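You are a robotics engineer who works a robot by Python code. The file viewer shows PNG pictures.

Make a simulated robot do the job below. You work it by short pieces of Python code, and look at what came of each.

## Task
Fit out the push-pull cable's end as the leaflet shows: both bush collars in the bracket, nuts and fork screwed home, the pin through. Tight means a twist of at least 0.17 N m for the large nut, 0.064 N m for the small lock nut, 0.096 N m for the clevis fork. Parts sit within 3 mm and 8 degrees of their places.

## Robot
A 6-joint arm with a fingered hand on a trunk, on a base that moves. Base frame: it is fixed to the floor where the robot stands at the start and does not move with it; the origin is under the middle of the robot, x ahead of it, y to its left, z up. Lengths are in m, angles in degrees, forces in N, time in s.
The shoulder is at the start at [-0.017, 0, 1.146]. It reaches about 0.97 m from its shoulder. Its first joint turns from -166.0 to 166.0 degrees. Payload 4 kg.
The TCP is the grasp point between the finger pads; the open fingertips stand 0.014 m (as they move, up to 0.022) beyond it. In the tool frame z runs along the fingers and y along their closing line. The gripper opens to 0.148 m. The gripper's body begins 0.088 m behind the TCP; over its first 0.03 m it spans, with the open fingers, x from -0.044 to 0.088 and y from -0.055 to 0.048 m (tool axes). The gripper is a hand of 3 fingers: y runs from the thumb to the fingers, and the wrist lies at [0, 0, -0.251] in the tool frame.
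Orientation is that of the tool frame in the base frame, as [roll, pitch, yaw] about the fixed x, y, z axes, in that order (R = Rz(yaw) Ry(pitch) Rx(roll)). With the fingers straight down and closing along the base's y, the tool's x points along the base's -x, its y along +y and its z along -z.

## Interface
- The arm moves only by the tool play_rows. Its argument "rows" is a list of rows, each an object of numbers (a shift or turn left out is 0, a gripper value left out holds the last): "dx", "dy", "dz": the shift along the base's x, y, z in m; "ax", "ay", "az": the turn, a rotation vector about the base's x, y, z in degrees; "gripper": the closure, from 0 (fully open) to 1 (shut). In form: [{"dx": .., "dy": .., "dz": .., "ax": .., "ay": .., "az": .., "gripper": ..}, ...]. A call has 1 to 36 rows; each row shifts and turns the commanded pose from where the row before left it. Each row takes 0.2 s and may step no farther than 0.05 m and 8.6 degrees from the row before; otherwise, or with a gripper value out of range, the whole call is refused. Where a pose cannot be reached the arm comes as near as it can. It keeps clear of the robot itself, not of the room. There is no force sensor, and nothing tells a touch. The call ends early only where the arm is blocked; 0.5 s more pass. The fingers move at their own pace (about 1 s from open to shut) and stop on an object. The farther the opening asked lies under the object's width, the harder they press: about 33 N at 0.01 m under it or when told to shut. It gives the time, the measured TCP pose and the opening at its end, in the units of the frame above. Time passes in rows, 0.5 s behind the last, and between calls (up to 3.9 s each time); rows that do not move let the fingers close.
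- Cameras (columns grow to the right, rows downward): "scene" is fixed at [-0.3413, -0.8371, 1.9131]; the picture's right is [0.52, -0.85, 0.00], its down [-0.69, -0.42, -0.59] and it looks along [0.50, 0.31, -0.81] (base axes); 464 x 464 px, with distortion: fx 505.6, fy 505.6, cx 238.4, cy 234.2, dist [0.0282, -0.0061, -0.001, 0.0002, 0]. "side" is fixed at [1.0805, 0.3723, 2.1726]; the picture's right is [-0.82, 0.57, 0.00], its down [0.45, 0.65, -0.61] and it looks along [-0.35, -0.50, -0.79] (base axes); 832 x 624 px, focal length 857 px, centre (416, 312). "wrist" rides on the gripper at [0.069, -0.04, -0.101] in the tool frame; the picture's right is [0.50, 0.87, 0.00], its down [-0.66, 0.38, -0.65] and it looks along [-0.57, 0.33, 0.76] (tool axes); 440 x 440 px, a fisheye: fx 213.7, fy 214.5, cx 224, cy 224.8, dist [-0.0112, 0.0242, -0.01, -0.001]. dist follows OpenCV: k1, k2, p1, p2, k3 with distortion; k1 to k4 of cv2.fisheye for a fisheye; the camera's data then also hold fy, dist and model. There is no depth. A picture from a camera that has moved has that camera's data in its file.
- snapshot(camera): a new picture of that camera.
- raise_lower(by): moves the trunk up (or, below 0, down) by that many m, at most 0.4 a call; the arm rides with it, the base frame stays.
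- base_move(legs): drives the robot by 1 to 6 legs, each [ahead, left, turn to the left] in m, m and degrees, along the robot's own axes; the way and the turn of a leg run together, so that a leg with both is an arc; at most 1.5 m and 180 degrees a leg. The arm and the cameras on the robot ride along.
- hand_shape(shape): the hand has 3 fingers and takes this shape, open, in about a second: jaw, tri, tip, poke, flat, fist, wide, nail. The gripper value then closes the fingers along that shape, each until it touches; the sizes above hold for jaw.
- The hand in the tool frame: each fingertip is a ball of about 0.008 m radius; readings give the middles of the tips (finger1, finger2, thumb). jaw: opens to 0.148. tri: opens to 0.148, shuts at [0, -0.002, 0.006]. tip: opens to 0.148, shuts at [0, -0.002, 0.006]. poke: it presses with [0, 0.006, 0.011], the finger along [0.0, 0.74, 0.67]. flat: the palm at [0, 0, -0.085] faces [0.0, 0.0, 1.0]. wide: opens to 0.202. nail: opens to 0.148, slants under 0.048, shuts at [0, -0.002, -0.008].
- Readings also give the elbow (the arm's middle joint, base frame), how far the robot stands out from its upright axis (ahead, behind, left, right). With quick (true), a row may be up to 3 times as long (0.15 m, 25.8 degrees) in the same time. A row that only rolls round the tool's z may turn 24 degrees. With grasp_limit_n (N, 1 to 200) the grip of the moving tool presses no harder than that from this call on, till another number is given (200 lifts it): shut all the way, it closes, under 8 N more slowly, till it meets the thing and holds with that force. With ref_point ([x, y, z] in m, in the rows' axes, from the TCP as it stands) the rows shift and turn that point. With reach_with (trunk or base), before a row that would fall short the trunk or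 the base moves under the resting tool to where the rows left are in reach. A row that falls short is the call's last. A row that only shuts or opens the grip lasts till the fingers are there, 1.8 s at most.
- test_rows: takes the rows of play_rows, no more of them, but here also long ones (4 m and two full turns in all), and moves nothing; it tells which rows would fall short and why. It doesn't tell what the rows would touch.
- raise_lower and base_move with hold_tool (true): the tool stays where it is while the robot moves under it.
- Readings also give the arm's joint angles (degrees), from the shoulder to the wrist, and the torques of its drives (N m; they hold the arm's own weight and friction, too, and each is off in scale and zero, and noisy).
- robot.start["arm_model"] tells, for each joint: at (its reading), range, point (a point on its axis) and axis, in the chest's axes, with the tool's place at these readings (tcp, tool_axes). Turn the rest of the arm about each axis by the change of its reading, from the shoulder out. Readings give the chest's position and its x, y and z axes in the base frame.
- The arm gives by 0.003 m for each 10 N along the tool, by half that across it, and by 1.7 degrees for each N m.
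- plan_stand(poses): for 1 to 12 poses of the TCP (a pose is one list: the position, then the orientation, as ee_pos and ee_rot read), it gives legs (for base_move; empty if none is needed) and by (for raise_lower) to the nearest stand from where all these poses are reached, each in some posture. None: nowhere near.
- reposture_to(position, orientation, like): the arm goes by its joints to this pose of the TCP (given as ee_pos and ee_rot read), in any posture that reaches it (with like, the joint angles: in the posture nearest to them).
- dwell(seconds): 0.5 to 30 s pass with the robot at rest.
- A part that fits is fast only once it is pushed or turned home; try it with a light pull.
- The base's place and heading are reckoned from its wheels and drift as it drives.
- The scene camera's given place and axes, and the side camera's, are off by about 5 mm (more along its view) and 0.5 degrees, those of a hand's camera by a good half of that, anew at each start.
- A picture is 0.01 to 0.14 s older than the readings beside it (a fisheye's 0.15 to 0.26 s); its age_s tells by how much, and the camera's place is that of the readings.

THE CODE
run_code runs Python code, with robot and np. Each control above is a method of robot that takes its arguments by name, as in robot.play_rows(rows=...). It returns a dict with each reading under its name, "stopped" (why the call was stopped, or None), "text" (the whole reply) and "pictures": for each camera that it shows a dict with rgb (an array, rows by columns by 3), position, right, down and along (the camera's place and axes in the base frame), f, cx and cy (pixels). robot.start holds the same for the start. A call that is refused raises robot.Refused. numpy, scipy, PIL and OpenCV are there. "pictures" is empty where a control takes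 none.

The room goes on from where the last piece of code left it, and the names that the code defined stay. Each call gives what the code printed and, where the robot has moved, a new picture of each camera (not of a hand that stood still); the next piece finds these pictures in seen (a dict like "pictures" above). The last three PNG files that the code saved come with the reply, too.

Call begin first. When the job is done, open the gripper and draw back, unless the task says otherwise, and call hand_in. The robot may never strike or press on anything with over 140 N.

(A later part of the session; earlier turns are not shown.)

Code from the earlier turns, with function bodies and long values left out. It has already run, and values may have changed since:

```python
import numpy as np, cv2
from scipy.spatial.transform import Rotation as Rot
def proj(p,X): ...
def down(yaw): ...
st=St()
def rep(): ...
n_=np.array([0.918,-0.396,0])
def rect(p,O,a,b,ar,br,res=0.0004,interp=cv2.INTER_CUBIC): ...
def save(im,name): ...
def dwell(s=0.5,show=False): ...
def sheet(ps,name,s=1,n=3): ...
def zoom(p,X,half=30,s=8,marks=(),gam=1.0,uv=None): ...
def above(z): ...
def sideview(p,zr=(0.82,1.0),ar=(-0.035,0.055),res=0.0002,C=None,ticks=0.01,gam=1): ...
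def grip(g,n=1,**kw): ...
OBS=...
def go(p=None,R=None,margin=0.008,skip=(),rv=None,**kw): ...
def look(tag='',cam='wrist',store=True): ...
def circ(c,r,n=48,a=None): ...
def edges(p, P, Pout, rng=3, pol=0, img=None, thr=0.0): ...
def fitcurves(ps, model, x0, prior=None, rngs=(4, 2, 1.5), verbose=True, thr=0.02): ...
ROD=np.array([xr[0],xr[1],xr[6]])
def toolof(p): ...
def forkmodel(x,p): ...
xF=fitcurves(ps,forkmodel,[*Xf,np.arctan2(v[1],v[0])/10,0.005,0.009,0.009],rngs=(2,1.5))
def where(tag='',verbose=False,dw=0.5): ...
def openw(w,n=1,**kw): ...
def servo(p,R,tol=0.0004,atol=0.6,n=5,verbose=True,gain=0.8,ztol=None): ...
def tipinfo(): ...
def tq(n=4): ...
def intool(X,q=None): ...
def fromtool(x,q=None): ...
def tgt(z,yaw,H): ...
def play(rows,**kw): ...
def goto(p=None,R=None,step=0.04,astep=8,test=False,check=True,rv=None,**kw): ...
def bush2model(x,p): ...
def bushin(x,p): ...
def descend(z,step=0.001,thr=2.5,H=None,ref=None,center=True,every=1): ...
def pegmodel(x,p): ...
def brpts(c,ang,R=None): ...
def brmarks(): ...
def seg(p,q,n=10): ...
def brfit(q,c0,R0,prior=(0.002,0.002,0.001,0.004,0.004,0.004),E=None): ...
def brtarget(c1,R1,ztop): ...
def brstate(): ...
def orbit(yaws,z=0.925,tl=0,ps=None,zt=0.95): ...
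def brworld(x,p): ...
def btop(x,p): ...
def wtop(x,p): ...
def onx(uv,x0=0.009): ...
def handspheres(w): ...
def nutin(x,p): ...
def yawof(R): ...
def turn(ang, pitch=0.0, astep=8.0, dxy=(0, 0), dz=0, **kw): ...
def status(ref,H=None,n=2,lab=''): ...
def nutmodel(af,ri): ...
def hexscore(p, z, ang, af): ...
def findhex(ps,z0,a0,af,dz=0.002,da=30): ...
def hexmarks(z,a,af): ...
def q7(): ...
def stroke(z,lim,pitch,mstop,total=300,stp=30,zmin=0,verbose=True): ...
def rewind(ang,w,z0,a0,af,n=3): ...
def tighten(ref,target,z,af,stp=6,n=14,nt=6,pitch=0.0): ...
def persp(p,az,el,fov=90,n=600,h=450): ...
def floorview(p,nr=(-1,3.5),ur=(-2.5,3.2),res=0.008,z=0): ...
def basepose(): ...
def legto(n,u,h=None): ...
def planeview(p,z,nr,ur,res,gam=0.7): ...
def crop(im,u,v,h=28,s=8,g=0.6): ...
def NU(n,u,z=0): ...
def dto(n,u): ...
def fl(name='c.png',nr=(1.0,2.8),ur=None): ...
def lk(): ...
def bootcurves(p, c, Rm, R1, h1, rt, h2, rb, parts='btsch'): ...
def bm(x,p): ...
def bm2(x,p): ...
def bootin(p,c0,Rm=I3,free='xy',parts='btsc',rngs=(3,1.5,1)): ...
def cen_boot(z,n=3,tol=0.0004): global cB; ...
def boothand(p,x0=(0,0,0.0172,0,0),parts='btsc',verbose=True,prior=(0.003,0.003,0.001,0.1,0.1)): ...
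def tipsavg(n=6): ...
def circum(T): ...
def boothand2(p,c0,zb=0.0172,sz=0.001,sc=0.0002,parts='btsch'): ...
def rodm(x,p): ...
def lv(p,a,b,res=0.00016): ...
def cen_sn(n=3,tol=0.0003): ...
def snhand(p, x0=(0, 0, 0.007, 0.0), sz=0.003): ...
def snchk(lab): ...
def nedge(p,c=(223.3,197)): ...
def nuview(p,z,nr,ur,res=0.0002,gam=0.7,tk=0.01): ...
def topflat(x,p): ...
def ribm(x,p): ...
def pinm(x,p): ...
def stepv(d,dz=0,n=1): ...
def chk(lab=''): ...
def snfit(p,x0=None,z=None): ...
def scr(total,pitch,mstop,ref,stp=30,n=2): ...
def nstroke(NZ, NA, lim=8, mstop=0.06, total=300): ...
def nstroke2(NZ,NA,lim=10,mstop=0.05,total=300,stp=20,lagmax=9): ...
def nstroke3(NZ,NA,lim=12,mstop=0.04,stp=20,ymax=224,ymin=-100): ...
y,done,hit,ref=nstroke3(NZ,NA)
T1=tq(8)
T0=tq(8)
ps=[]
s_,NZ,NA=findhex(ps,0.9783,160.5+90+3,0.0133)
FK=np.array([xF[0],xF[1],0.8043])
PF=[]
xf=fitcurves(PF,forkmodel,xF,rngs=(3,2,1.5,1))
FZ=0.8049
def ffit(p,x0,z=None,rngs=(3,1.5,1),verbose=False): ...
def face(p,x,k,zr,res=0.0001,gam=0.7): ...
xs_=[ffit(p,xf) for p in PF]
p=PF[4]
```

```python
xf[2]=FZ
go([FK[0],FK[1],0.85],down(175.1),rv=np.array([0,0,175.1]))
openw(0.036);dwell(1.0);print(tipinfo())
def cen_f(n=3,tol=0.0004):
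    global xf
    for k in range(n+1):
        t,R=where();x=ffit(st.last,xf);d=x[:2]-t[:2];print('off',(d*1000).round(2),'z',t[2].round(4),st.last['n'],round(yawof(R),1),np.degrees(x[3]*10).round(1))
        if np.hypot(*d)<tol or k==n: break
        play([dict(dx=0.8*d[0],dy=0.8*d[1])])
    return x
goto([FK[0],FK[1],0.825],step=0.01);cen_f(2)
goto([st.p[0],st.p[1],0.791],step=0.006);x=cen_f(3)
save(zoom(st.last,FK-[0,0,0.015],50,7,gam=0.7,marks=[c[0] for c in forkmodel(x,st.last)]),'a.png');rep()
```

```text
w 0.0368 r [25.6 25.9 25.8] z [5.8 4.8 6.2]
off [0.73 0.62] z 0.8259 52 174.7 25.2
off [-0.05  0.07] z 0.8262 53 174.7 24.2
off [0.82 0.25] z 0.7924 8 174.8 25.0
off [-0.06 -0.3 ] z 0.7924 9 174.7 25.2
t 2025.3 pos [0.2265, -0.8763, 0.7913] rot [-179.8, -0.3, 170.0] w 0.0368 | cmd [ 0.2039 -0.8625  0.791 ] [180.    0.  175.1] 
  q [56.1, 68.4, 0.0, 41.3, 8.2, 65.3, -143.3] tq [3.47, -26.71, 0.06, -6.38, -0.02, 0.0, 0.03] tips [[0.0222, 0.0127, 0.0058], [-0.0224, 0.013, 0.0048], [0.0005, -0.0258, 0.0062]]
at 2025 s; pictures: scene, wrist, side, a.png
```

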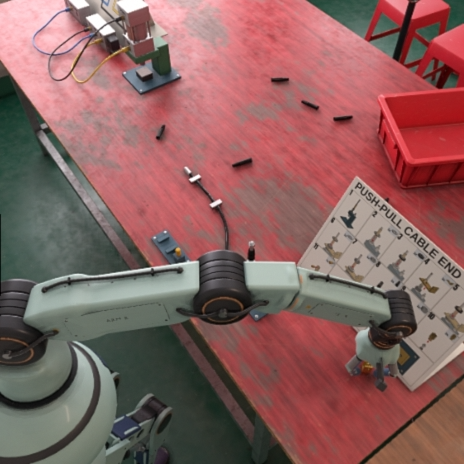

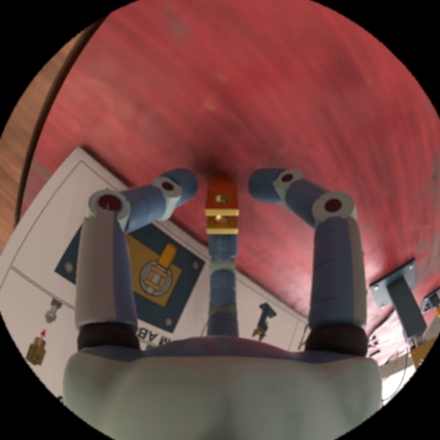

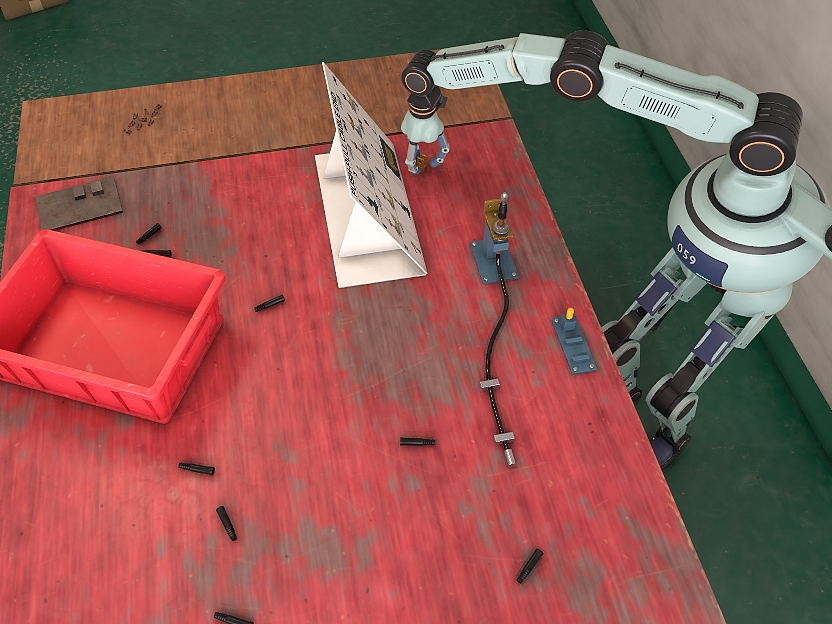

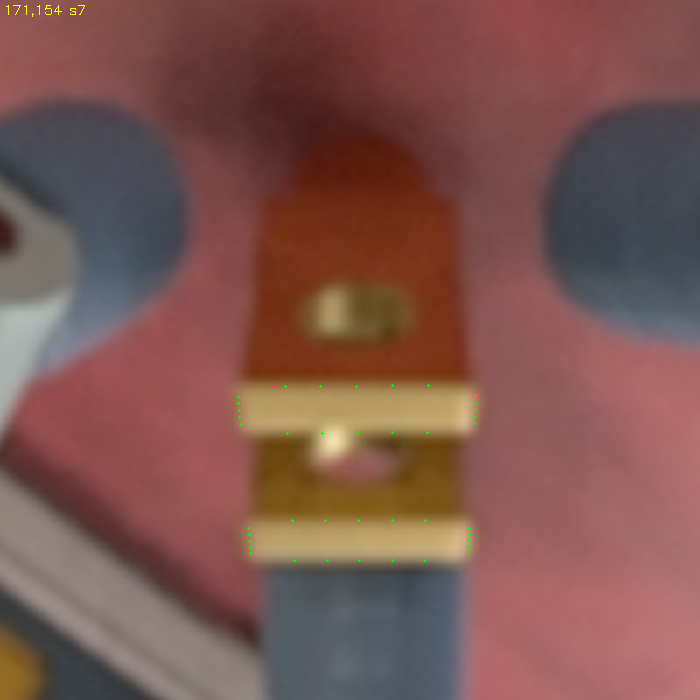

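```python
fd=np.array([np.cos(np.radians(25.1)),np.sin(np.radians(25.1)),0])
play([dict(dx=-fd[0]*0.002,dy=-fd[1]*0.002,dz=-0.001)]);x=cen_f(0)
Hf0=intool(x[:3]);print('top in tool before',Hf0)
FH=0.044
def forkcurves(p,c,Rm,parts='ths'):
    # c: centre of the top; Rm: fork axes (x hole axis, z up)
    T=lambda P:Rm.apply(P)+c
    cam=Rm.inv().apply(p['position']-c);o=[]
    if 't' in parts:
        for P,Q,pol in forkmodel(np.r_[0,0,0,0,xf[4:]],p): o.append((T(P),T(Q),pol))
    sx=np.sign(cam[0])
    if 'h' in parts and abs(cam[0])>0.04:
        a=np.linspace(0,2*np.pi,20,endpoint=False);ring=lambda r:np.c_[np.full(20,sx*0.009),r*np.cos(a),-0.010+r*np.sin(a)]
        o.append((T(ring(0.0043)),T(ring(0.0048)),0))
    if 's' in parts:
        az=np.arctan2(cam[1],cam[0]);a=az+np.radians(np.linspace(-40,40,9))
        o.append((T(circ([0,0,-FH],0.007,a=a)),T(circ([0,0,-FH],0.0075,a=a)),0))
    return o
def forkhand(p,x0,prior=(0.003,0.003,0.0003,0.05,0.05,0.05),parts='ths',verbose=True):
    t,R=toolof(p);R0=Rot.from_euler('xz',[180,150],degrees=True)   # fork x toward the far finger, z up (tool -z)
    def pose(x): return t+R.apply(x[:3]),R*Rot.from_rotvec(np.array(x[3:6])*10)*R0
    m=lambda x,p:forkcurves(p,*pose(x),parts=parts)
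    x=fitcurves([p],m,x0,prior=np.array(prior)*[1,1,1,.1,.1,.1],rngs=(4,2,1.2),verbose=False)
    bot=x[:3]+(Rot.from_rotvec(x[3:6]*10)*R0).apply([0,0,-FH])
    if verbose: print(' top',(x[:3]*1000).round(1),'rot',np.degrees(x[3:]*10).round(1),'bottom',(bot*1000).round(1))
    return x,bot,[c[0] for c in m(x,p)]
ims=[]
def fchk(lab,x0):
    where();q=st.last;print(lab,tipinfo());x,bot,mk=forkhand(q,x0);ims.append(zoom(q,fromtool([0,0,0.005]),42,5,gam=0.7,marks=mk));return x,bot
xh,bot=fchk('open',np.r_[Hf0,0,0,0])
grip(1.0,grasp_limit_n=6);xh,bot=fchk('shut',xh)
play([dict(dz=0.002)]*3);xh,bot=fchk('lift',xh)
sheet(ims,'a.png',n=3)
```

```text
few matches 7
off [0.85 0.33] z 0.7917 7 174.7 24.6
top in tool before [-0.0007  0.0004 -0.0132]
few matches 7
open w 0.0368 r [25.6 25.9 25.8] z [5.8 4.8 6.2]
 top [ -0.6   0.2 -13.5] rot [ 0.4  1.  -0.5] bottom [ 0.2 -0.1 30.5]
few matches 7
shut w 0.0170 r [18.8 15.  15. ] z [7.  5.6 5.5]
 top [  0.4   0.6 -13.4] rot [-3.8  0.5 -6.7] bottom [ 1.   3.5 30.5]
lift w 0.0165 r [18.8 16.3 15. ] z [7.  6.7 5.5]
 top [  0.6   2.2 -13.3] rot [0.8 0.3 1.7] bottom [ 0.8  1.6 30.7]
at 2030 s; pictures: scene, wrist, side, a.png
```

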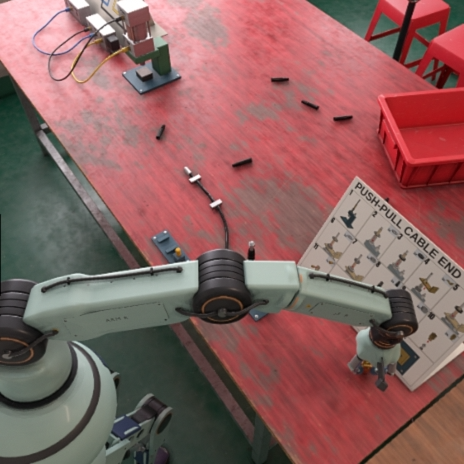

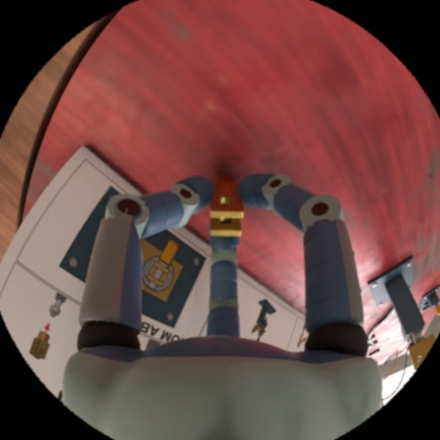

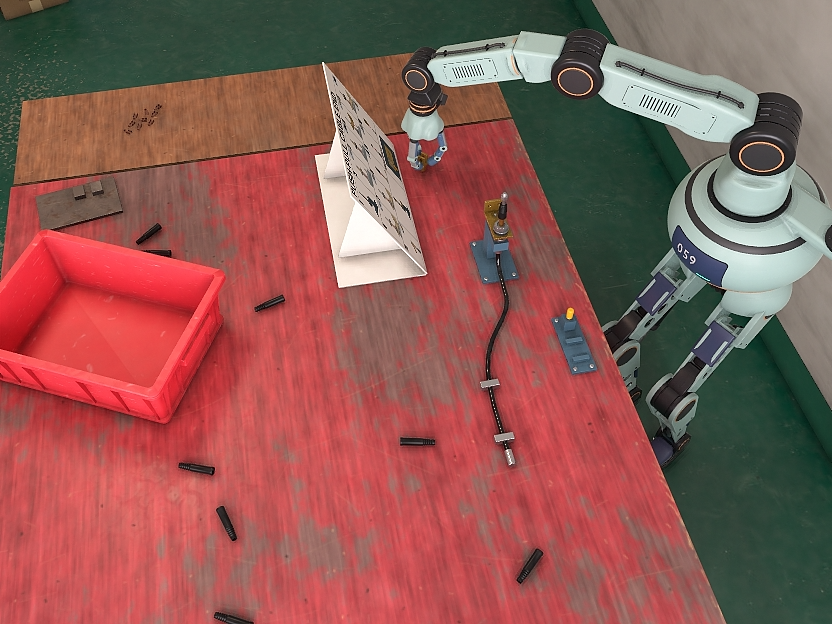

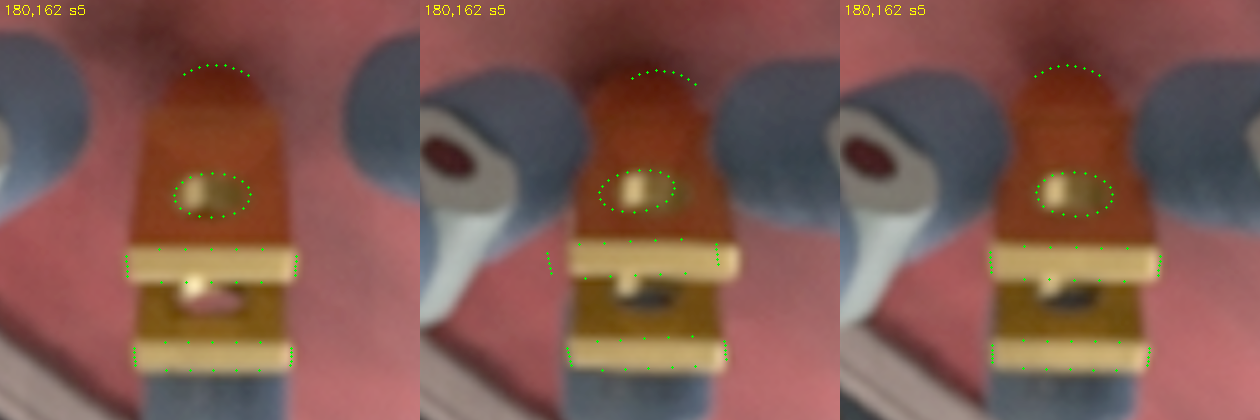

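```python
ims=[]
for k in range(3):
    p0=st.p.copy();y0=175.1
    goto(p0-n_*0.03,down(y0-25),step=0.015);goto(p0-n_*0.001,down(y0),step=0.015);dwell(2)
    xh,bot=fchk(str(k),xh)
sheet(ims,'a.png',n=3)
```

```text
0 w 0.0174 r [18.8 15.8 15. ] z [7.  4.6 5.5]
 top [  1.2   2.2 -13.4] rot [ 0.6 -1.2  1.9] bottom [ 0.3  1.8 30.5]
1 w 0.0174 r [18.8 15.8 15. ] z [7.  4.6 5.5]
 top [  1.4   2.2 -13.6] rot [ 1.  -1.6  1.8] bottom [ 0.2  1.4 30.4]
2 w 0.0174 r [18.8 16.2 15. ] z [7.  5.  5.5]
 top [  1.4   2.2 -13.6] rot [ 0.4 -0.8  1.9] bottom [ 0.8  1.8 30.4]
at 2045 s; pictures: scene, wrist, side, a.png
```

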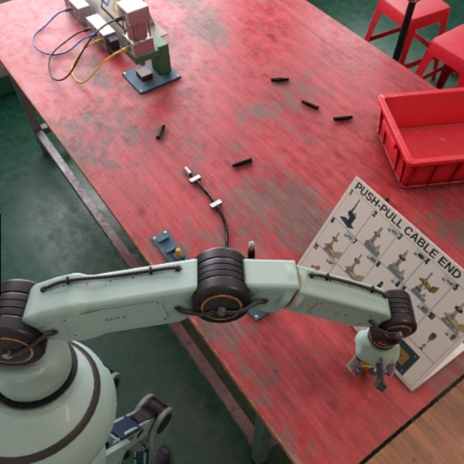

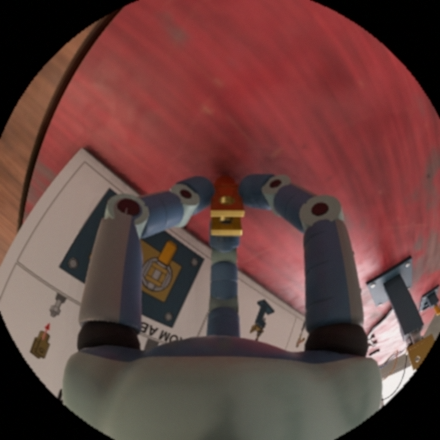

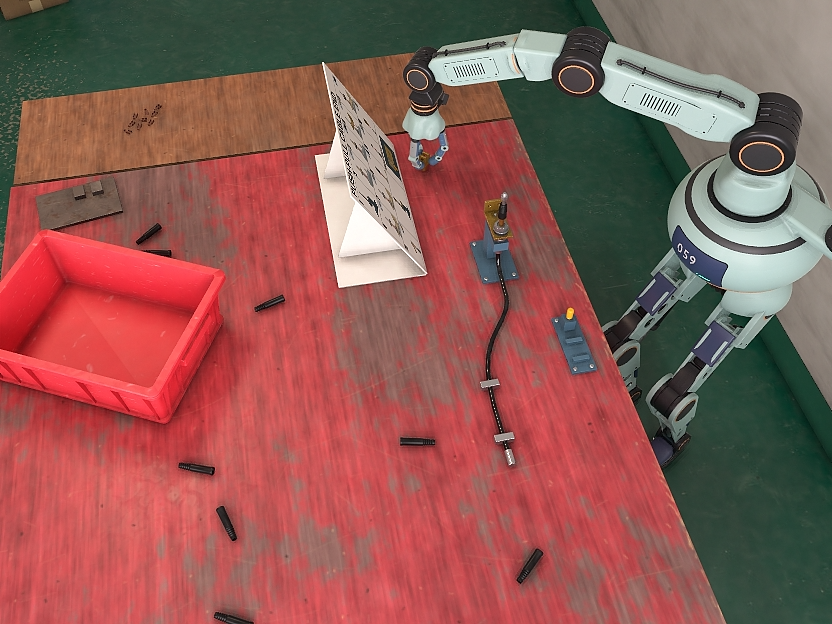

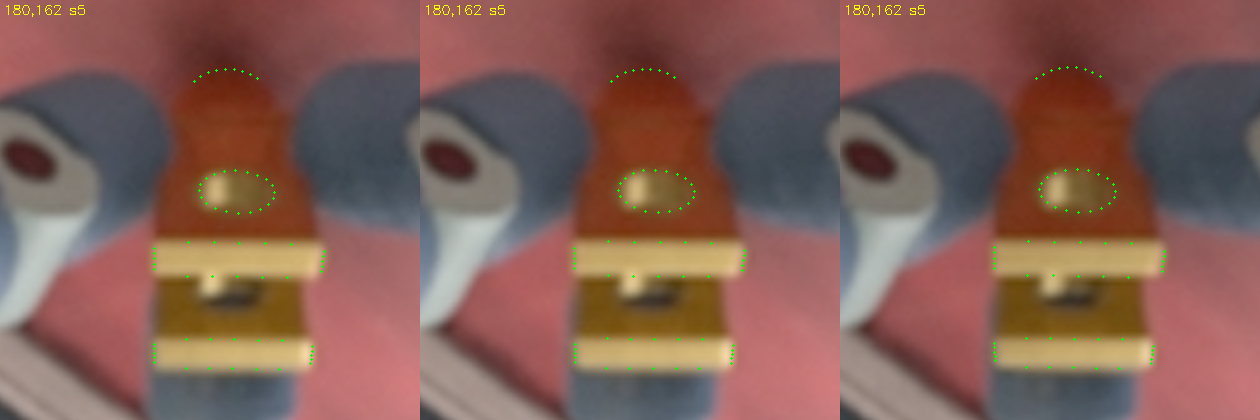

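```python
ims=[]
go([st.p[0],st.p[1],0.85],step=0.01,skip=('fork',))
OBS.pop('fork',None)
go(st.p-n_*0.04+[0,0,0.2],down(150),step=0.02)
go(above(1.05),down(119),step=0.02)
xh,bot=fchk('rod',xh)
goto(tgt(1.03,119,bot),down(119),step=0.01)
xh,bot=fchk('rod2',xh)
ps_=look('','side',store=False);pc=look('','scene',store=False)
sheet(ims,'a.png',n=2)
save(np.hstack([zoom(ps_,above(1.0),30,9,gam=0.7),zoom(pc,above(1.0),30,9,gam=0.7)]),'b.png')
```

```text
rod w 0.0171 r [18.5 15.2 15.3] z [4.6 4.9 6.2]
 top [  1.2   1.3 -13.4] rot [-0.9 -0.6  1.7] bottom [ 0.7  2.1 30.6]
rod2 w 0.0171 r [18.5 15.2 15.3] z [4.6 4.9 6.2]
 top [  1.1   1.4 -13.2] rot [-1.3 -0.5  1.2] bottom [ 0.7  2.4 30.7]
at 2055 s; pictures: scene, wrist, side, a.png, b.png
```

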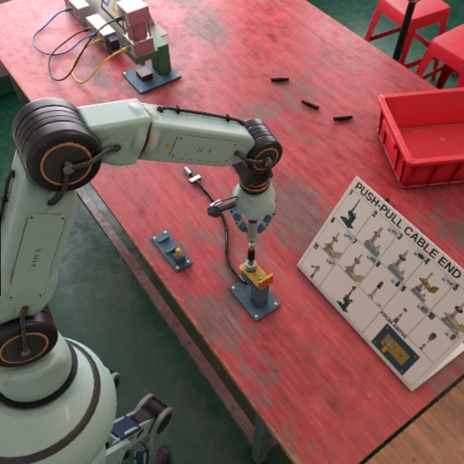

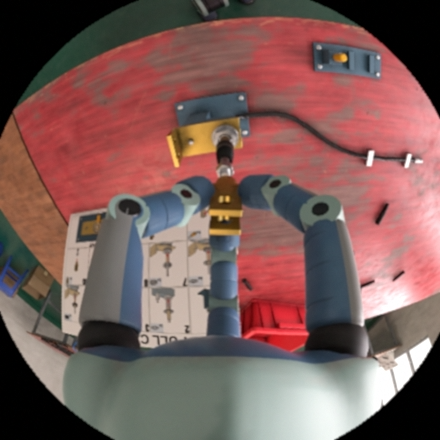

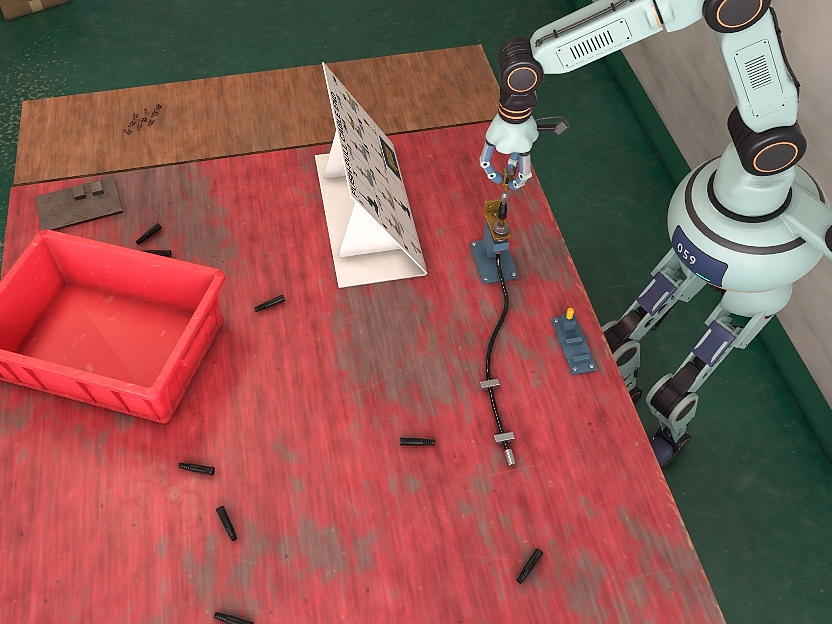

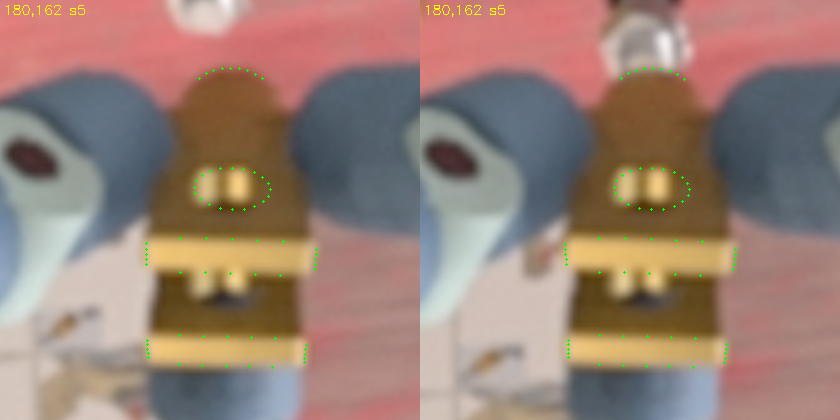

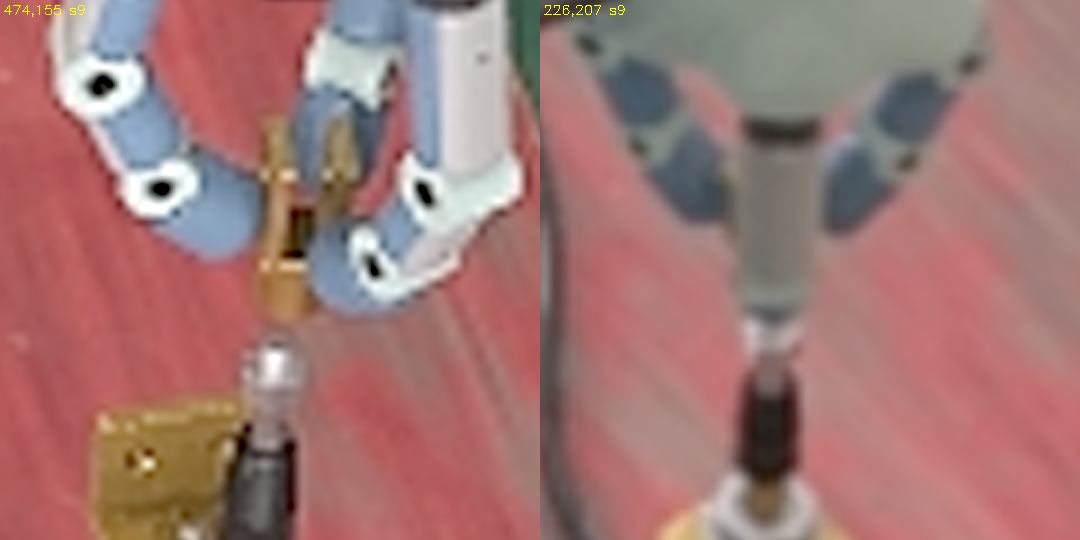

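```python
Hf=np.array([0.0007,0.0021,0.0306])
goto(tgt(1.019,119,Hf),down(119),step=0.005)
servo(tgt(1.019,119,Hf),119,tol=0.0003,n=4,ztol=0.001)
ims=[];xh,bot=fchk('pre',xh)
ok,ref=descend(1.008,step=0.0007,thr=1.2,H=Hf)
xh,bot=fchk('post',xh);sheet(ims,'a.png',n=2);print(ok,fromtool(xh[:3]))
```

```text
servo [ 0.89 -2.25 -1.39] [-0.12 -0.19  0.25] 598
 servo [-0.39 -0.19  0.36] [-0.08 -0.15  0.26] 620
 servo [-0.36 -0.06  0.42] [-0.11 -0.16  0.26] 619
 servo [-0.35 -0.12  0.41] [-0.1  -0.16  0.26] 610
pre w 0.0171 r [17.9 15.2 15.3] z [5.8 4.9 6.2]
 top [  1.3   1.9 -13.2] rot [ 0.2 -1.3 -0. ] bottom [ 0.4  1.7 30.8]
1.0183 [ 0.2454 -0.5223  1.0186] [0.31 0.15] [ 0.15  0.07  0.06 -0.03  0.04 -0.01] w 0.0171 r [17.9 15.2 15.3] z [5.8 4.9 6.2]
1.0176 [ 0.245  -0.5234  1.0179] [-0.14 -0.87] [ 0.18  0.04 -0.02 -0.02  0.03 -0.02] w 0.0171 r [17.9 15.2 15.3] z [5.8 4.9 6.2]
1.0169 [ 0.2458 -0.5227  1.0167] [ 0.71 -0.22] [ 0.25 -0.02 -0.02  0.03  0.08 -0.02] w 0.0171 r [17.9 15.2 15.3] z [5.8 4.9 6.2]
1.0162 [ 0.2456 -0.5223  1.0163] [0.49 0.22] [ 0.26 -0.11 -0.02  0.01  0.07 -0.02] w 0.0171 r [17.9 15.2 15.3] z [5.8 4.9 6.2]
1.0155 [ 0.2454 -0.5225  1.0154] [ 0.31 -0.04] [ 2.38  0.8   0.66  0.01 -0.03 -0.02] w 0.0172 r [18.8 15.2 13.8] z [6.  4.9 4.7]
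1.0148 [ 0.2452 -0.5226  1.0154] [ 0.15 -0.14] [ 2.43  0.44  0.85  0.04  0.   -0.02] w 0.0171 r [19.3 15.5 13.8] z [6.9 5.2 4.7]
1.0141 [ 0.2455 -0.5226  1.0151] [ 0.39 -0.11] [1.41 0.03 2.66 0.05 0.06 0.01] w 0.0172 r [19.  15.1 13.8] z [6.2 5.1 4.7]
post w 0.0172 r [19.  15.1 13.8] z [6.2 5.1 4.7]
 top [  2.    2.  -14.8] rot [2.1 2.2 0.7] bottom [ 3.7  0.4 29.1]
False [ 0.2463 -0.5199  1.0299]
at 2071 s; pictures: scene, wrist, side, a.png
```

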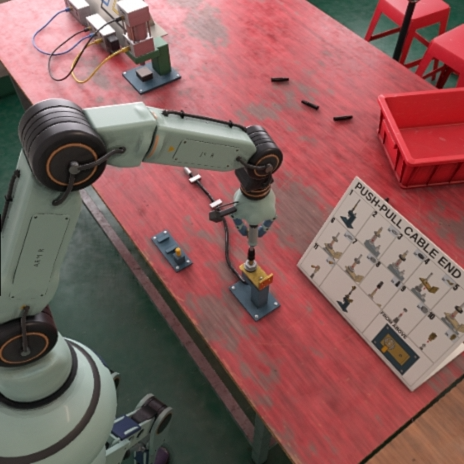

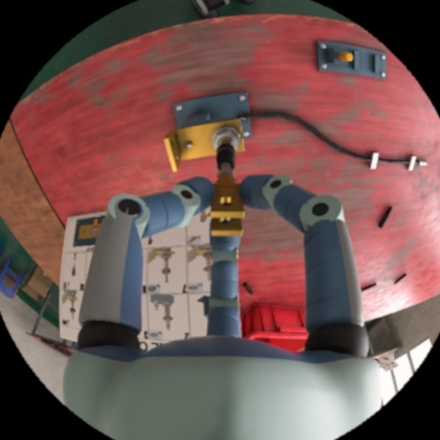

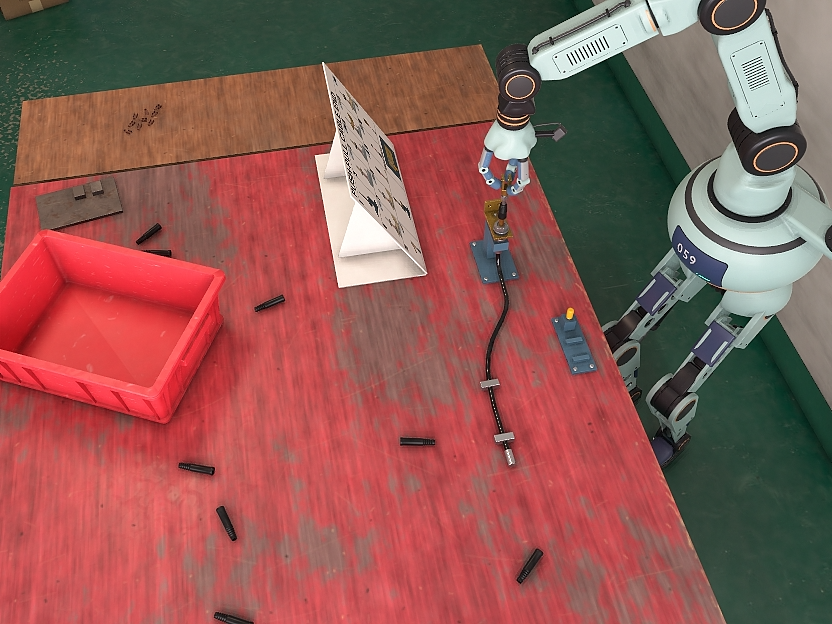

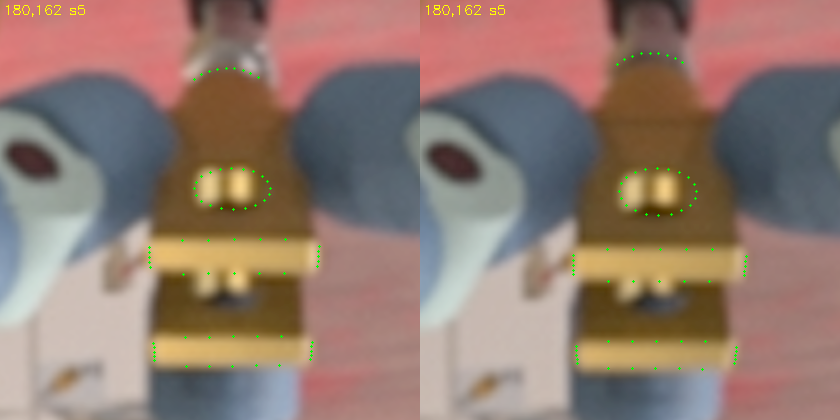

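```python
ims=[];ref0=ref.copy()
x=ffit(st.last,np.r_[ROD[:2],1.029,np.radians(119-150)/10,xf[4:]]);FA0=np.degrees(x[3]*10);print('start angle',FA0)
print(scr(210,0.00125,0.09,ref0))
r1=tq(3)
play([dict(dz=0.0015)]);F,M=status(r1,lab='pull')
play([dict(dz=0.001)]);F,M=status(r1,lab='pull')
play([dict(dz=-0.0015),dict(dz=-0.001)]);F,M=status(r1,lab='back')
sheet(ims,'a.png',n=4)
```

```text
start angle -32.2096162286505
 30 q7 -32.1 yaw 88.6/89.0 cmdz 1.0143 z 1.0145 xy [-2.4 -0.7] F [ 1.7 -2.2  3. ] M7 -0.015 w 0.0172 r [19.  15.8 13.8] z [6.2 5.  4.7]
 60 q7 -2.4 yaw 58.9/59.0 cmdz 1.0145 z 1.0146 xy [-2.3  0.1] F [ 0.6 -0.1  0.8] M7 -0.025 w 0.0175 r [18.6 15.8 13.5] z [5.5 5.  5.5]
 90 q7 28.0 yaw 28.8/29.0 cmdz 1.0144 z 1.0148 xy [-1.4  0.7] F [-2.1 -1.3  0.7] M7 -0.010 w 0.0174 r [18.6 15.1 14.7] z [5.5 5.1 5.9]
120 q7 58.4 yaw -1.4/-1.0 cmdz 1.0143 z 1.0150 xy [-0.6  1.6] F [-2.6 -0.8  0.5] M7 -0.010 w 0.0174 r [18.6 15.1 14.7] z [5.5 5.1 5.9]
150 q7 88.8 yaw -31.4/-31.0 cmdz 1.0142 z 1.0148 xy [0.3 1.7] F [-3.2  1.3  0.6] M7 0.010 w 0.0174 r [18.6 15.1 14.7] z [5.5 5.1 5.9]
180 q7 118.6 yaw -61.5/-61.0 cmdz 1.0141 z 1.0147 xy [1.  1.2] F [-1.4  2.8  0.1] M7 -0.015 w 0.0174 r [17.6 15.1 14.7] z [5.  5.1 5.9]
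210 q7 148.7 yaw -91.5/-91.0 cmdz 1.0140 z 1.0144 xy [1.7 0.2] F [-1.4  3.   0.2] M7 0.015 w 0.0169 r [18.3 15.7 14.5] z [5.8 5.  5.6]
(210, False)
pull q7 148.7 yaw -91.5/-91.0 cmdz 1.0155 z 1.0149 xy [ 2.2 -0. ] F [-1.4  1.7 -1.6] M7 -0.013 w 0.0165 r [18.3 15.6 14.5] z [5.8 6.5 5.6]
pull q7 148.6 yaw -91.5/-91.0 cmdz 1.0165 z 1.0151 xy [1.4 0.5] F [-0.   1.2 -4. ] M7 0.002 w 0.0173 r [18.  15.7 14.8] z [5.4 5.6 5.7]
back q7 148.6 yaw -91.4/-91.0 cmdz 1.0140 z 1.0146 xy [1.3 0.4] F [ 0.8  0.9 -1. ] M7 0.007 w 0.0177 r [18.  14.9 14.8] z [5.4 5.1 5.7]
at 2092 s; pictures: scene, wrist, side, a.png
```

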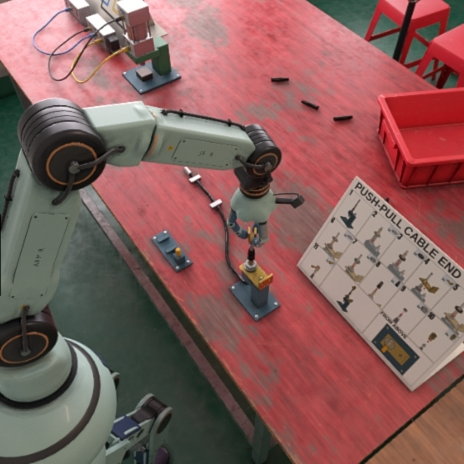

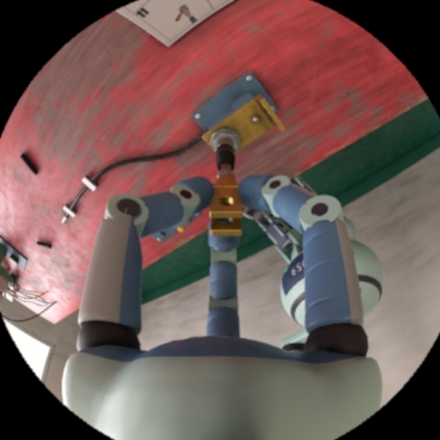

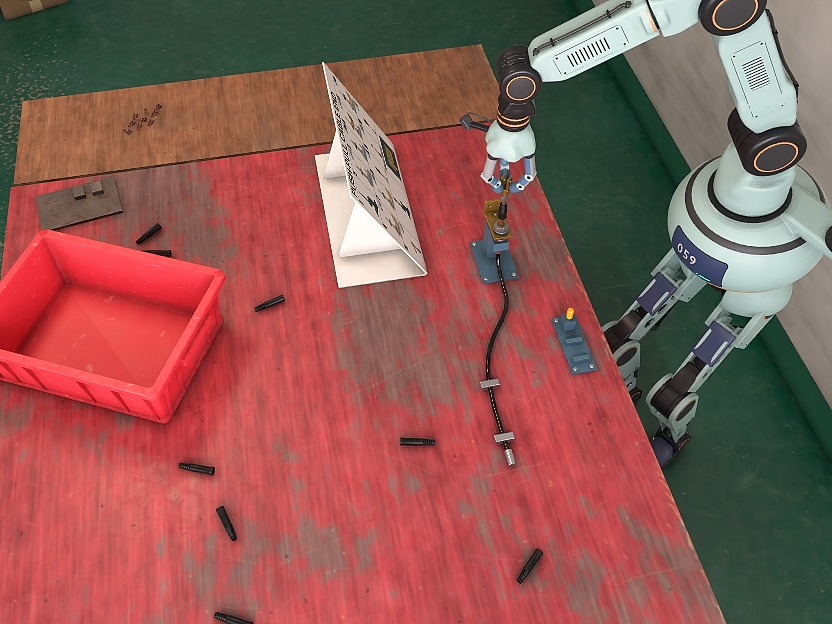

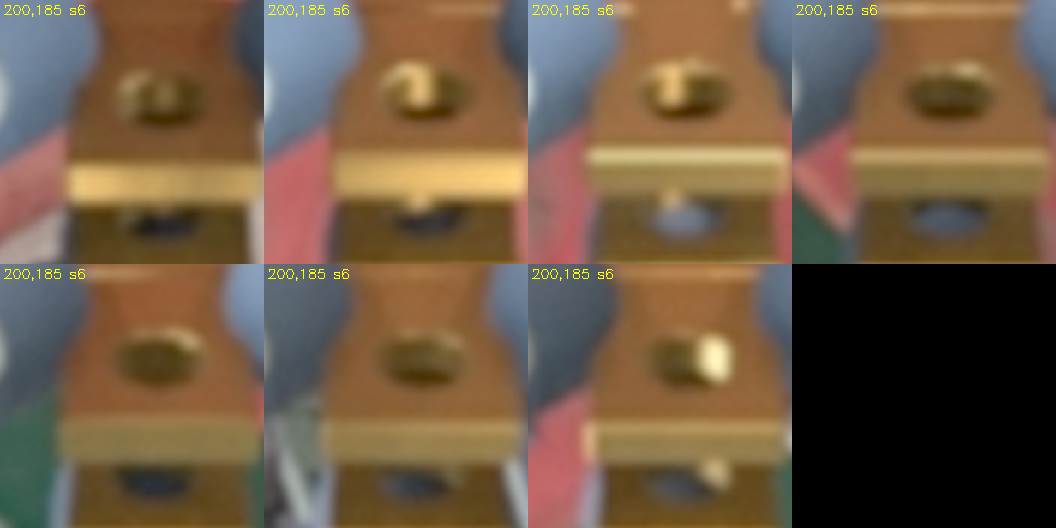

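```python
def fmeasure(ps,z0,a0):
    best=None
    for da in (0,-6,6,-12,12):
        try: x=fitcurves(ps,lambda x,p:forkmodel(np.r_[x[:4],xf[4:]],p),[ROD[0],ROD[1],z0,np.radians(a0+da)/10],rngs=(3,1.5,1),verbose=False)
        except Exception: continue
        sc=0
        for p in ps:
            for P,Q,pol in forkmodel(np.r_[x,xf[4:]],p):
                uv,nr,ok=edges(p,P,Q,1,pol,thr=0.03);sc+=(ok&(np.abs(((proj(p,P)-uv)*nr).sum(1))<0.5)).sum()
        if best is None or sc>best[0]: best=(sc,x)
    return best[1],best[0]/(40*len(ps))
def frewind(ang,z0,a0,n=4):
    openw(0.042,1);dwell(0.7);ps=[]
    for k in range(n):
        turn(-ang/n);where();ps.append(st.last)
    x,sc=fmeasure(ps,z0,a0);a=np.degrees(x[3]*10)
    print('fork',x[:3].round(4),'angle',round(a,1),'expected',round(a0,1),'score',round(sc,2),'yaw',round(yawof(st.R),1))
    return x[2],a,[zoom(p,x[:3]-[0,0,0.012],42,4,gam=0.7,marks=[c[0] for c in forkmodel(np.r_[x,xf[4:]],p)]) for p in ps]
def fstroke(FZ_,FA,lim=8,mstop=0.05,stp=30,ymax=224,ymin=-102,total=1e9):
    y=ymax-((ymax-(FA+30))%60)
    dirs=[y-150,y-30,y+90];k=np.argmin([abs((d-FA+90)%180-90) for d in dirs]);fd=np.array([np.cos(np.radians(dirs[k])),np.sin(np.radians(dirs[k])),0])
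    T=above(FZ_-0.014)-fd*0.0012
    goto(T,down(y),step=0.003);servo(T,y,n=3,tol=0.0005,verbose=False)
    ref=tq(6);grip(1.0,grasp_limit_n=lim);F,M=status(ref,lab='grip');done=0;ims.clear()
    while y-done-5>=ymin and done<total:
        a=min(stp,y-done-ymin,total-done);dz=np.clip(F[2],-4,4)*0.00012 if abs(F[2])>1.2 else 0
        turn(a,0.00125,dz=dz,astep=6);done+=a;F,M=status(ref,n=3,lab=f'{done:3.0f}')
        if M>mstop: return y,done,True,ref
    return y,done,False,ref
FZ1,FA,zi=frewind(300,1.028,FA0-210);FLOG=[(FZ1,FA)]
for k in range(2):
    y,done,hit,ref=fstroke(FZ1,FA,stp=50)
    if hit: break
    FZ1,FA,zi=frewind(min(done,310),FZ1-0.00125*done/360,FA-done);FLOG.append((FZ1,FA))
sheet(zi,'a.png',n=4);print(hit,FLOG)
```

```text
fork [ 0.2467 -0.5207  1.0278] angle -241.3 expected -242.2 score 0.42 yaw -151.0
grip q7 -151.6 yaw -151.2/-151.3 cmdz 1.0138 z 1.0138 xy [-0.6  0.1] F [ 0.5 -2.6 -0.5] M7 0.018 w 0.0162 r [15.9 17.1 14.8] z [6.8 4.6 5.1]
 50 q7 -101.4 yaw 158.4/158.7 cmdz 1.0137 z 1.0142 xy [-0.5  0.2] F [-1.4 -4.  -2.1] M7 0.007 w 0.0160 r [15.9 17.6 14.8] z [6.8 5.6 5.1]
100 q7 -51.6 yaw 108.3/108.7 cmdz 1.0133 z 1.0137 xy [-0.3  0.7] F [-3.8 -0.5 -1.7] M7 0.007 w 0.0159 r [16.  17.4 14.1] z [6.2 6.3 5.8]
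150 q7 -1.3 yaw 58.3/58.7 cmdz 1.0129 z 1.0131 xy [0.2 0.6] F [-3.7  2.2 -1.7] M7 0.013 w 0.0172 r [17.2 17.4 14.1] z [5.3 6.3 5.8]
200 q7 48.5 yaw 8.3/8.7 cmdz 1.0125 z 1.0134 xy [0.4 0.9] F [ 1.4  3.  -1.9] M7 0.017 w 0.0171 r [17.2 17.4 14.2] z [5.3 6.3 5.3]
250 q7 98.5 yaw -41.6/-41.3 cmdz 1.0121 z 1.0134 xy [0.2 0.1] F [ 4.6  1.2 -2.2] M7 0.013 w 0.0168 r [16.2 17.1 13.8] z [4.9 4.8 5.9]
300 q7 148.8 yaw -91.9/-91.3 cmdz 1.0116 z 1.0133 xy [-0.1 -0.4] F [ 3.8 -2.3 -2.4] M7 0.020 w 0.0158 r [17.2 16.9 13.8] z [5.9 6.  5.9]
311 q7 159.7 yaw -102.6/-102.0 cmdz 1.0113 z 1.0132 xy [ 0.1 -0.5] F [ 3.9 -2.  -2.6] M7 0.013 w 0.0158 r [16.5 17.9 13.8] z [5.8 6.  5.9]
fork [ 0.247  -0.5208  1.0268] angle -549.5 expected -552.0 score 0.46 yaw -152.0
grip q7 -143.0 yaw -159.7/-159.5 cmdz 1.0128 z 1.0125 xy [ 1.1 -0. ] F [-0.8 -0.9 -0.8] M7 -0.010 w 0.0184 r [16.3 15.8 18.1] z [5.3 5.9 5.6]
 50 q7 -92.8 yaw 150.3/150.5 cmdz 1.0127 z 1.0130 xy [ 0.1 -0.2] F [ 0.7  1.1 -2.4] M7 0.018 w 0.0191 r [15.5 16.8 17.3] z [4.5 5.9 5.1]
100 q7 -42.9 yaw 99.7/100.5 cmdz 1.0122 z 1.0120 xy [-0.3 -0.2] F [ 2.3  1.5 -0.5] M7 -0.005 w 0.0179 r [15.5 16.1 17.3] z [4.5 6.  5.1]
150 q7 6.9 yaw 49.9/50.5 cmdz 1.0120 z 1.0118 xy [-0.1 -0.5] F [1.2 0.  0.3] M7 -0.005 w 0.0180 r [16.2 16.9 17.3] z [5.  6.1 5.1]
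200 q7 56.9 yaw 0.0/0.5 cmdz 1.0119 z 1.0118 xy [-0.5  0.3] F [ 1.6 -1.7  0. ] M7 0.015 w 0.0186 r [15.4 16.  17.3] z [5.3 4.8 5.1]
250 q7 107.6 yaw -50.4/-49.5 cmdz 1.0117 z 1.0117 xy [-0.7  0.4] F [ 1.2 -2.6 -1.9] M7 0.002 w 0.0188 r [15.4 16.2 17.3] z [5.3 5.2 5.1]
300 q7 157.4 yaw -100.2/-99.5 cmdz 1.0113 z 1.0111 xy [-0.3  0. ] F [-2.3 -1.4  0.4] M7 0.022 w 0.0181 r [15.4 16.2 17.3] z [5.3 5.2 5.1]
fork [ 0.2469 -0.5207  1.0259] angle -848.8 expected -849.5 score 0.56 yaw -159.5
False [(np.float64(1.027848768241109), np.float64(-241.27998914528757)), (np.float64(1.0268427941114346), np.float64(-549.479937403537)), (np.float64(1.0259071020367043), np.float64(-848.7897211088849))]
at 2193 s; pictures: scene, wrist, side, a.png
```

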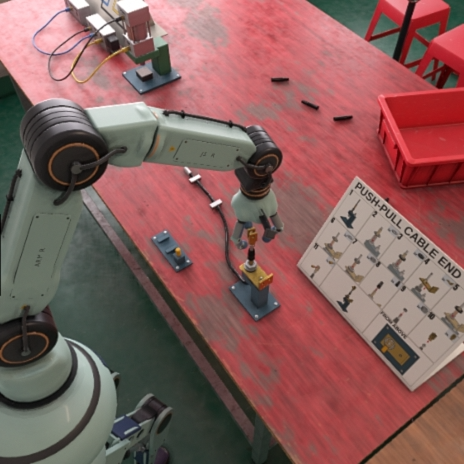

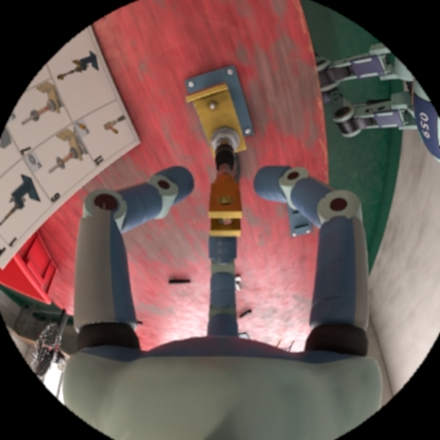

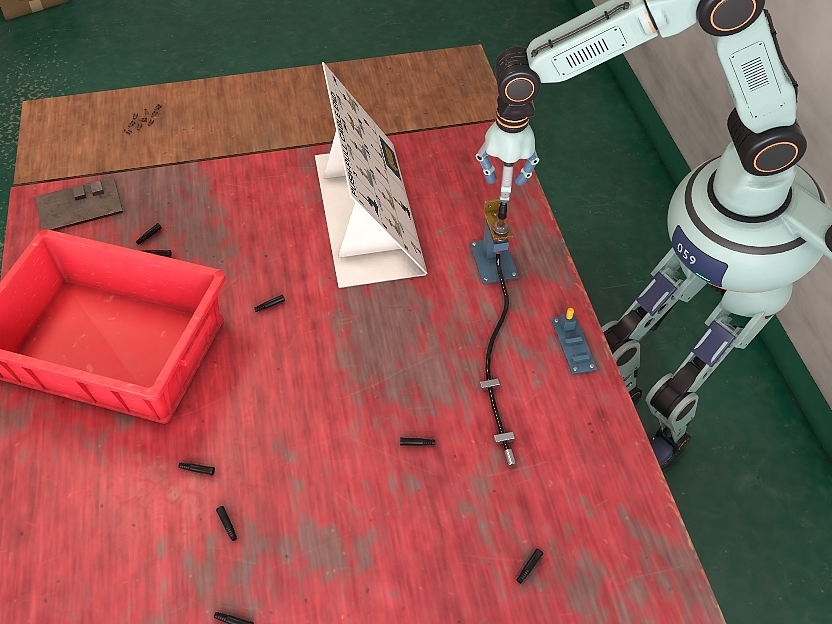

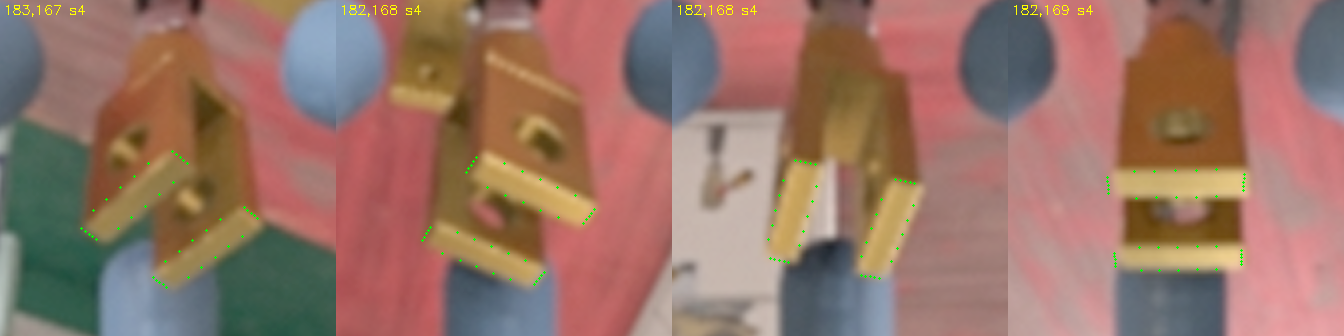

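```python
for k in range(2):
    y,done,hit,ref=fstroke(FZ1,FA,stp=50)
    if hit: break
    FZ1,FA,zi=frewind(min(done,310),FZ1-0.00125*done/360,FA-done);FLOG.append((FZ1,FA))
sheet(zi,'a.png',n=4);print(hit,FLOG[-2:],FA0-FA)
```

```text
grip q7 -143.7 yaw -158.9/-158.8 cmdz 1.0119 z 1.0115 xy [ 0.2 -0.9] F [ 2.8 -0.8 -0.9] M7 0.025 w 0.0168 r [17.1 14.5 15.9] z [5.3 5.1 6.4]
 50 q7 -93.8 yaw 150.9/151.2 cmdz 1.0117 z 1.0120 xy [0.  0.3] F [ 2.  -3.  -2.5] M7 0.022 w 0.0170 r [16.4 14.5 15.6] z [4.6 5.1 5.7]
100 q7 -43.9 yaw 100.9/101.2 cmdz 1.0113 z 1.0110 xy [-0.3  0. ] F [ 0.  -4.4 -0.3] M7 0.028 w 0.0169 r [17.7 15.3 15.6] z [4.7 5.6 5.7]
150 q7 6.2 yaw 50.9/51.2 cmdz 1.0111 z 1.0108 xy [0.  0.3] F [-1.3 -3.7 -0.2] M7 0.025 w 0.0176 r [17.2 14.  15.6] z [4.7 5.4 5.7]
200 q7 56.1 yaw 0.9/1.2 cmdz 1.0109 z 1.0104 xy [-0.   0.5] F [-2.  -1.8  0.2] M7 0.022 w 0.0174 r [17.2 14.  15.6] z [4.7 5.4 5.7]
250 q7 106.4 yaw -49.2/-48.8 cmdz 1.0107 z 1.0105 xy [-0.2  1.3] F [-0.6 -0.2 -0.2] M7 0.018 w 0.0168 r [18.5 14.8 15.3] z [4.9 6.8 5.7]
300 q7 156.1 yaw -99.2/-98.8 cmdz 1.0106 z 1.0100 xy [ 0.2 -0.2] F [-0.3  2.5 -0.6] M7 0.018 w 0.0173 r [17.4 16.3 15.3] z [5.5 5.2 5.7]
fork [ 0.2467 -0.5205  1.0248] angle -1150.8 expected -1148.8 score 0.52 yaw -158.8
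grip q7 -141.6 yaw -161.2/-160.8 cmdz 1.0108 z 1.0099 xy [-0.4  2. ] F [-0.5  1.3 -1.1] M7 -0.018 w 0.0224 r [17.7 15.5 17.5] z [4.8 5.1 5.5]
 50 q7 -91.6 yaw 148.9/149.2 cmdz 1.0106 z 1.0105 xy [1.2 2.1] F [ 0.5 -0.2 -0.9] M7 0.000 w 0.0225 r [17.7 16.4 17.5] z [4.8 4.6 5.5]
100 q7 -41.5 yaw 98.9/99.2 cmdz 1.0104 z 1.0103 xy [2.2 0.6] F [ 0.6 -1.1 -2.7] M7 0.013 w 0.0224 r [16.8 16.2 17.5] z [5.7 6.4 5.5]
150 q7 8.6 yaw 48.4/49.2 cmdz 1.0099 z 1.0101 xy [ 1.9 -0.6] F [ 1.2 -3.5 -1.7] M7 0.017 w 0.0216 r [18.2 16.2 16.8] z [5.  6.4 4.3]
200 q7 58.5 yaw -1.5/-0.8 cmdz 1.0095 z 1.0104 xy [ 0.5 -1.5] F [-0.7 -3.7 -2.5] M7 0.020 w 0.0215 r [18.2 16.4 17.2] z [5.  5.  5.1]
250 q7 108.4 yaw -51.4/-50.8 cmdz 1.0091 z 1.0098 xy [-1.2 -1.3] F [-1.9 -3.1 -1. ] M7 0.010 w 0.0216 r [16.8 15.2 17.2] z [5.5 4.8 5.1]
300 q7 158.7 yaw -101.5/-100.8 cmdz 1.0089 z 1.0095 xy [-2.1  0.2] F [-2.8 -0.9 -0.4] M7 0.010 w 0.0218 r [16.8 15.1 17.2] z [5.5 5.8 5.1]
fork [ 0.2468 -0.5207  1.024 ] angle -1437.2 expected -1450.8 score 0.51 yaw -160.8
False [(np.float64(1.0247624653291751), np.float64(-1150.7648308377306)), (np.float64(1.0239681407255103), np.float64(-1437.1908877845246))] 1404.9812715558742
at 2281 s; pictures: scene, wrist, side, a.png
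```

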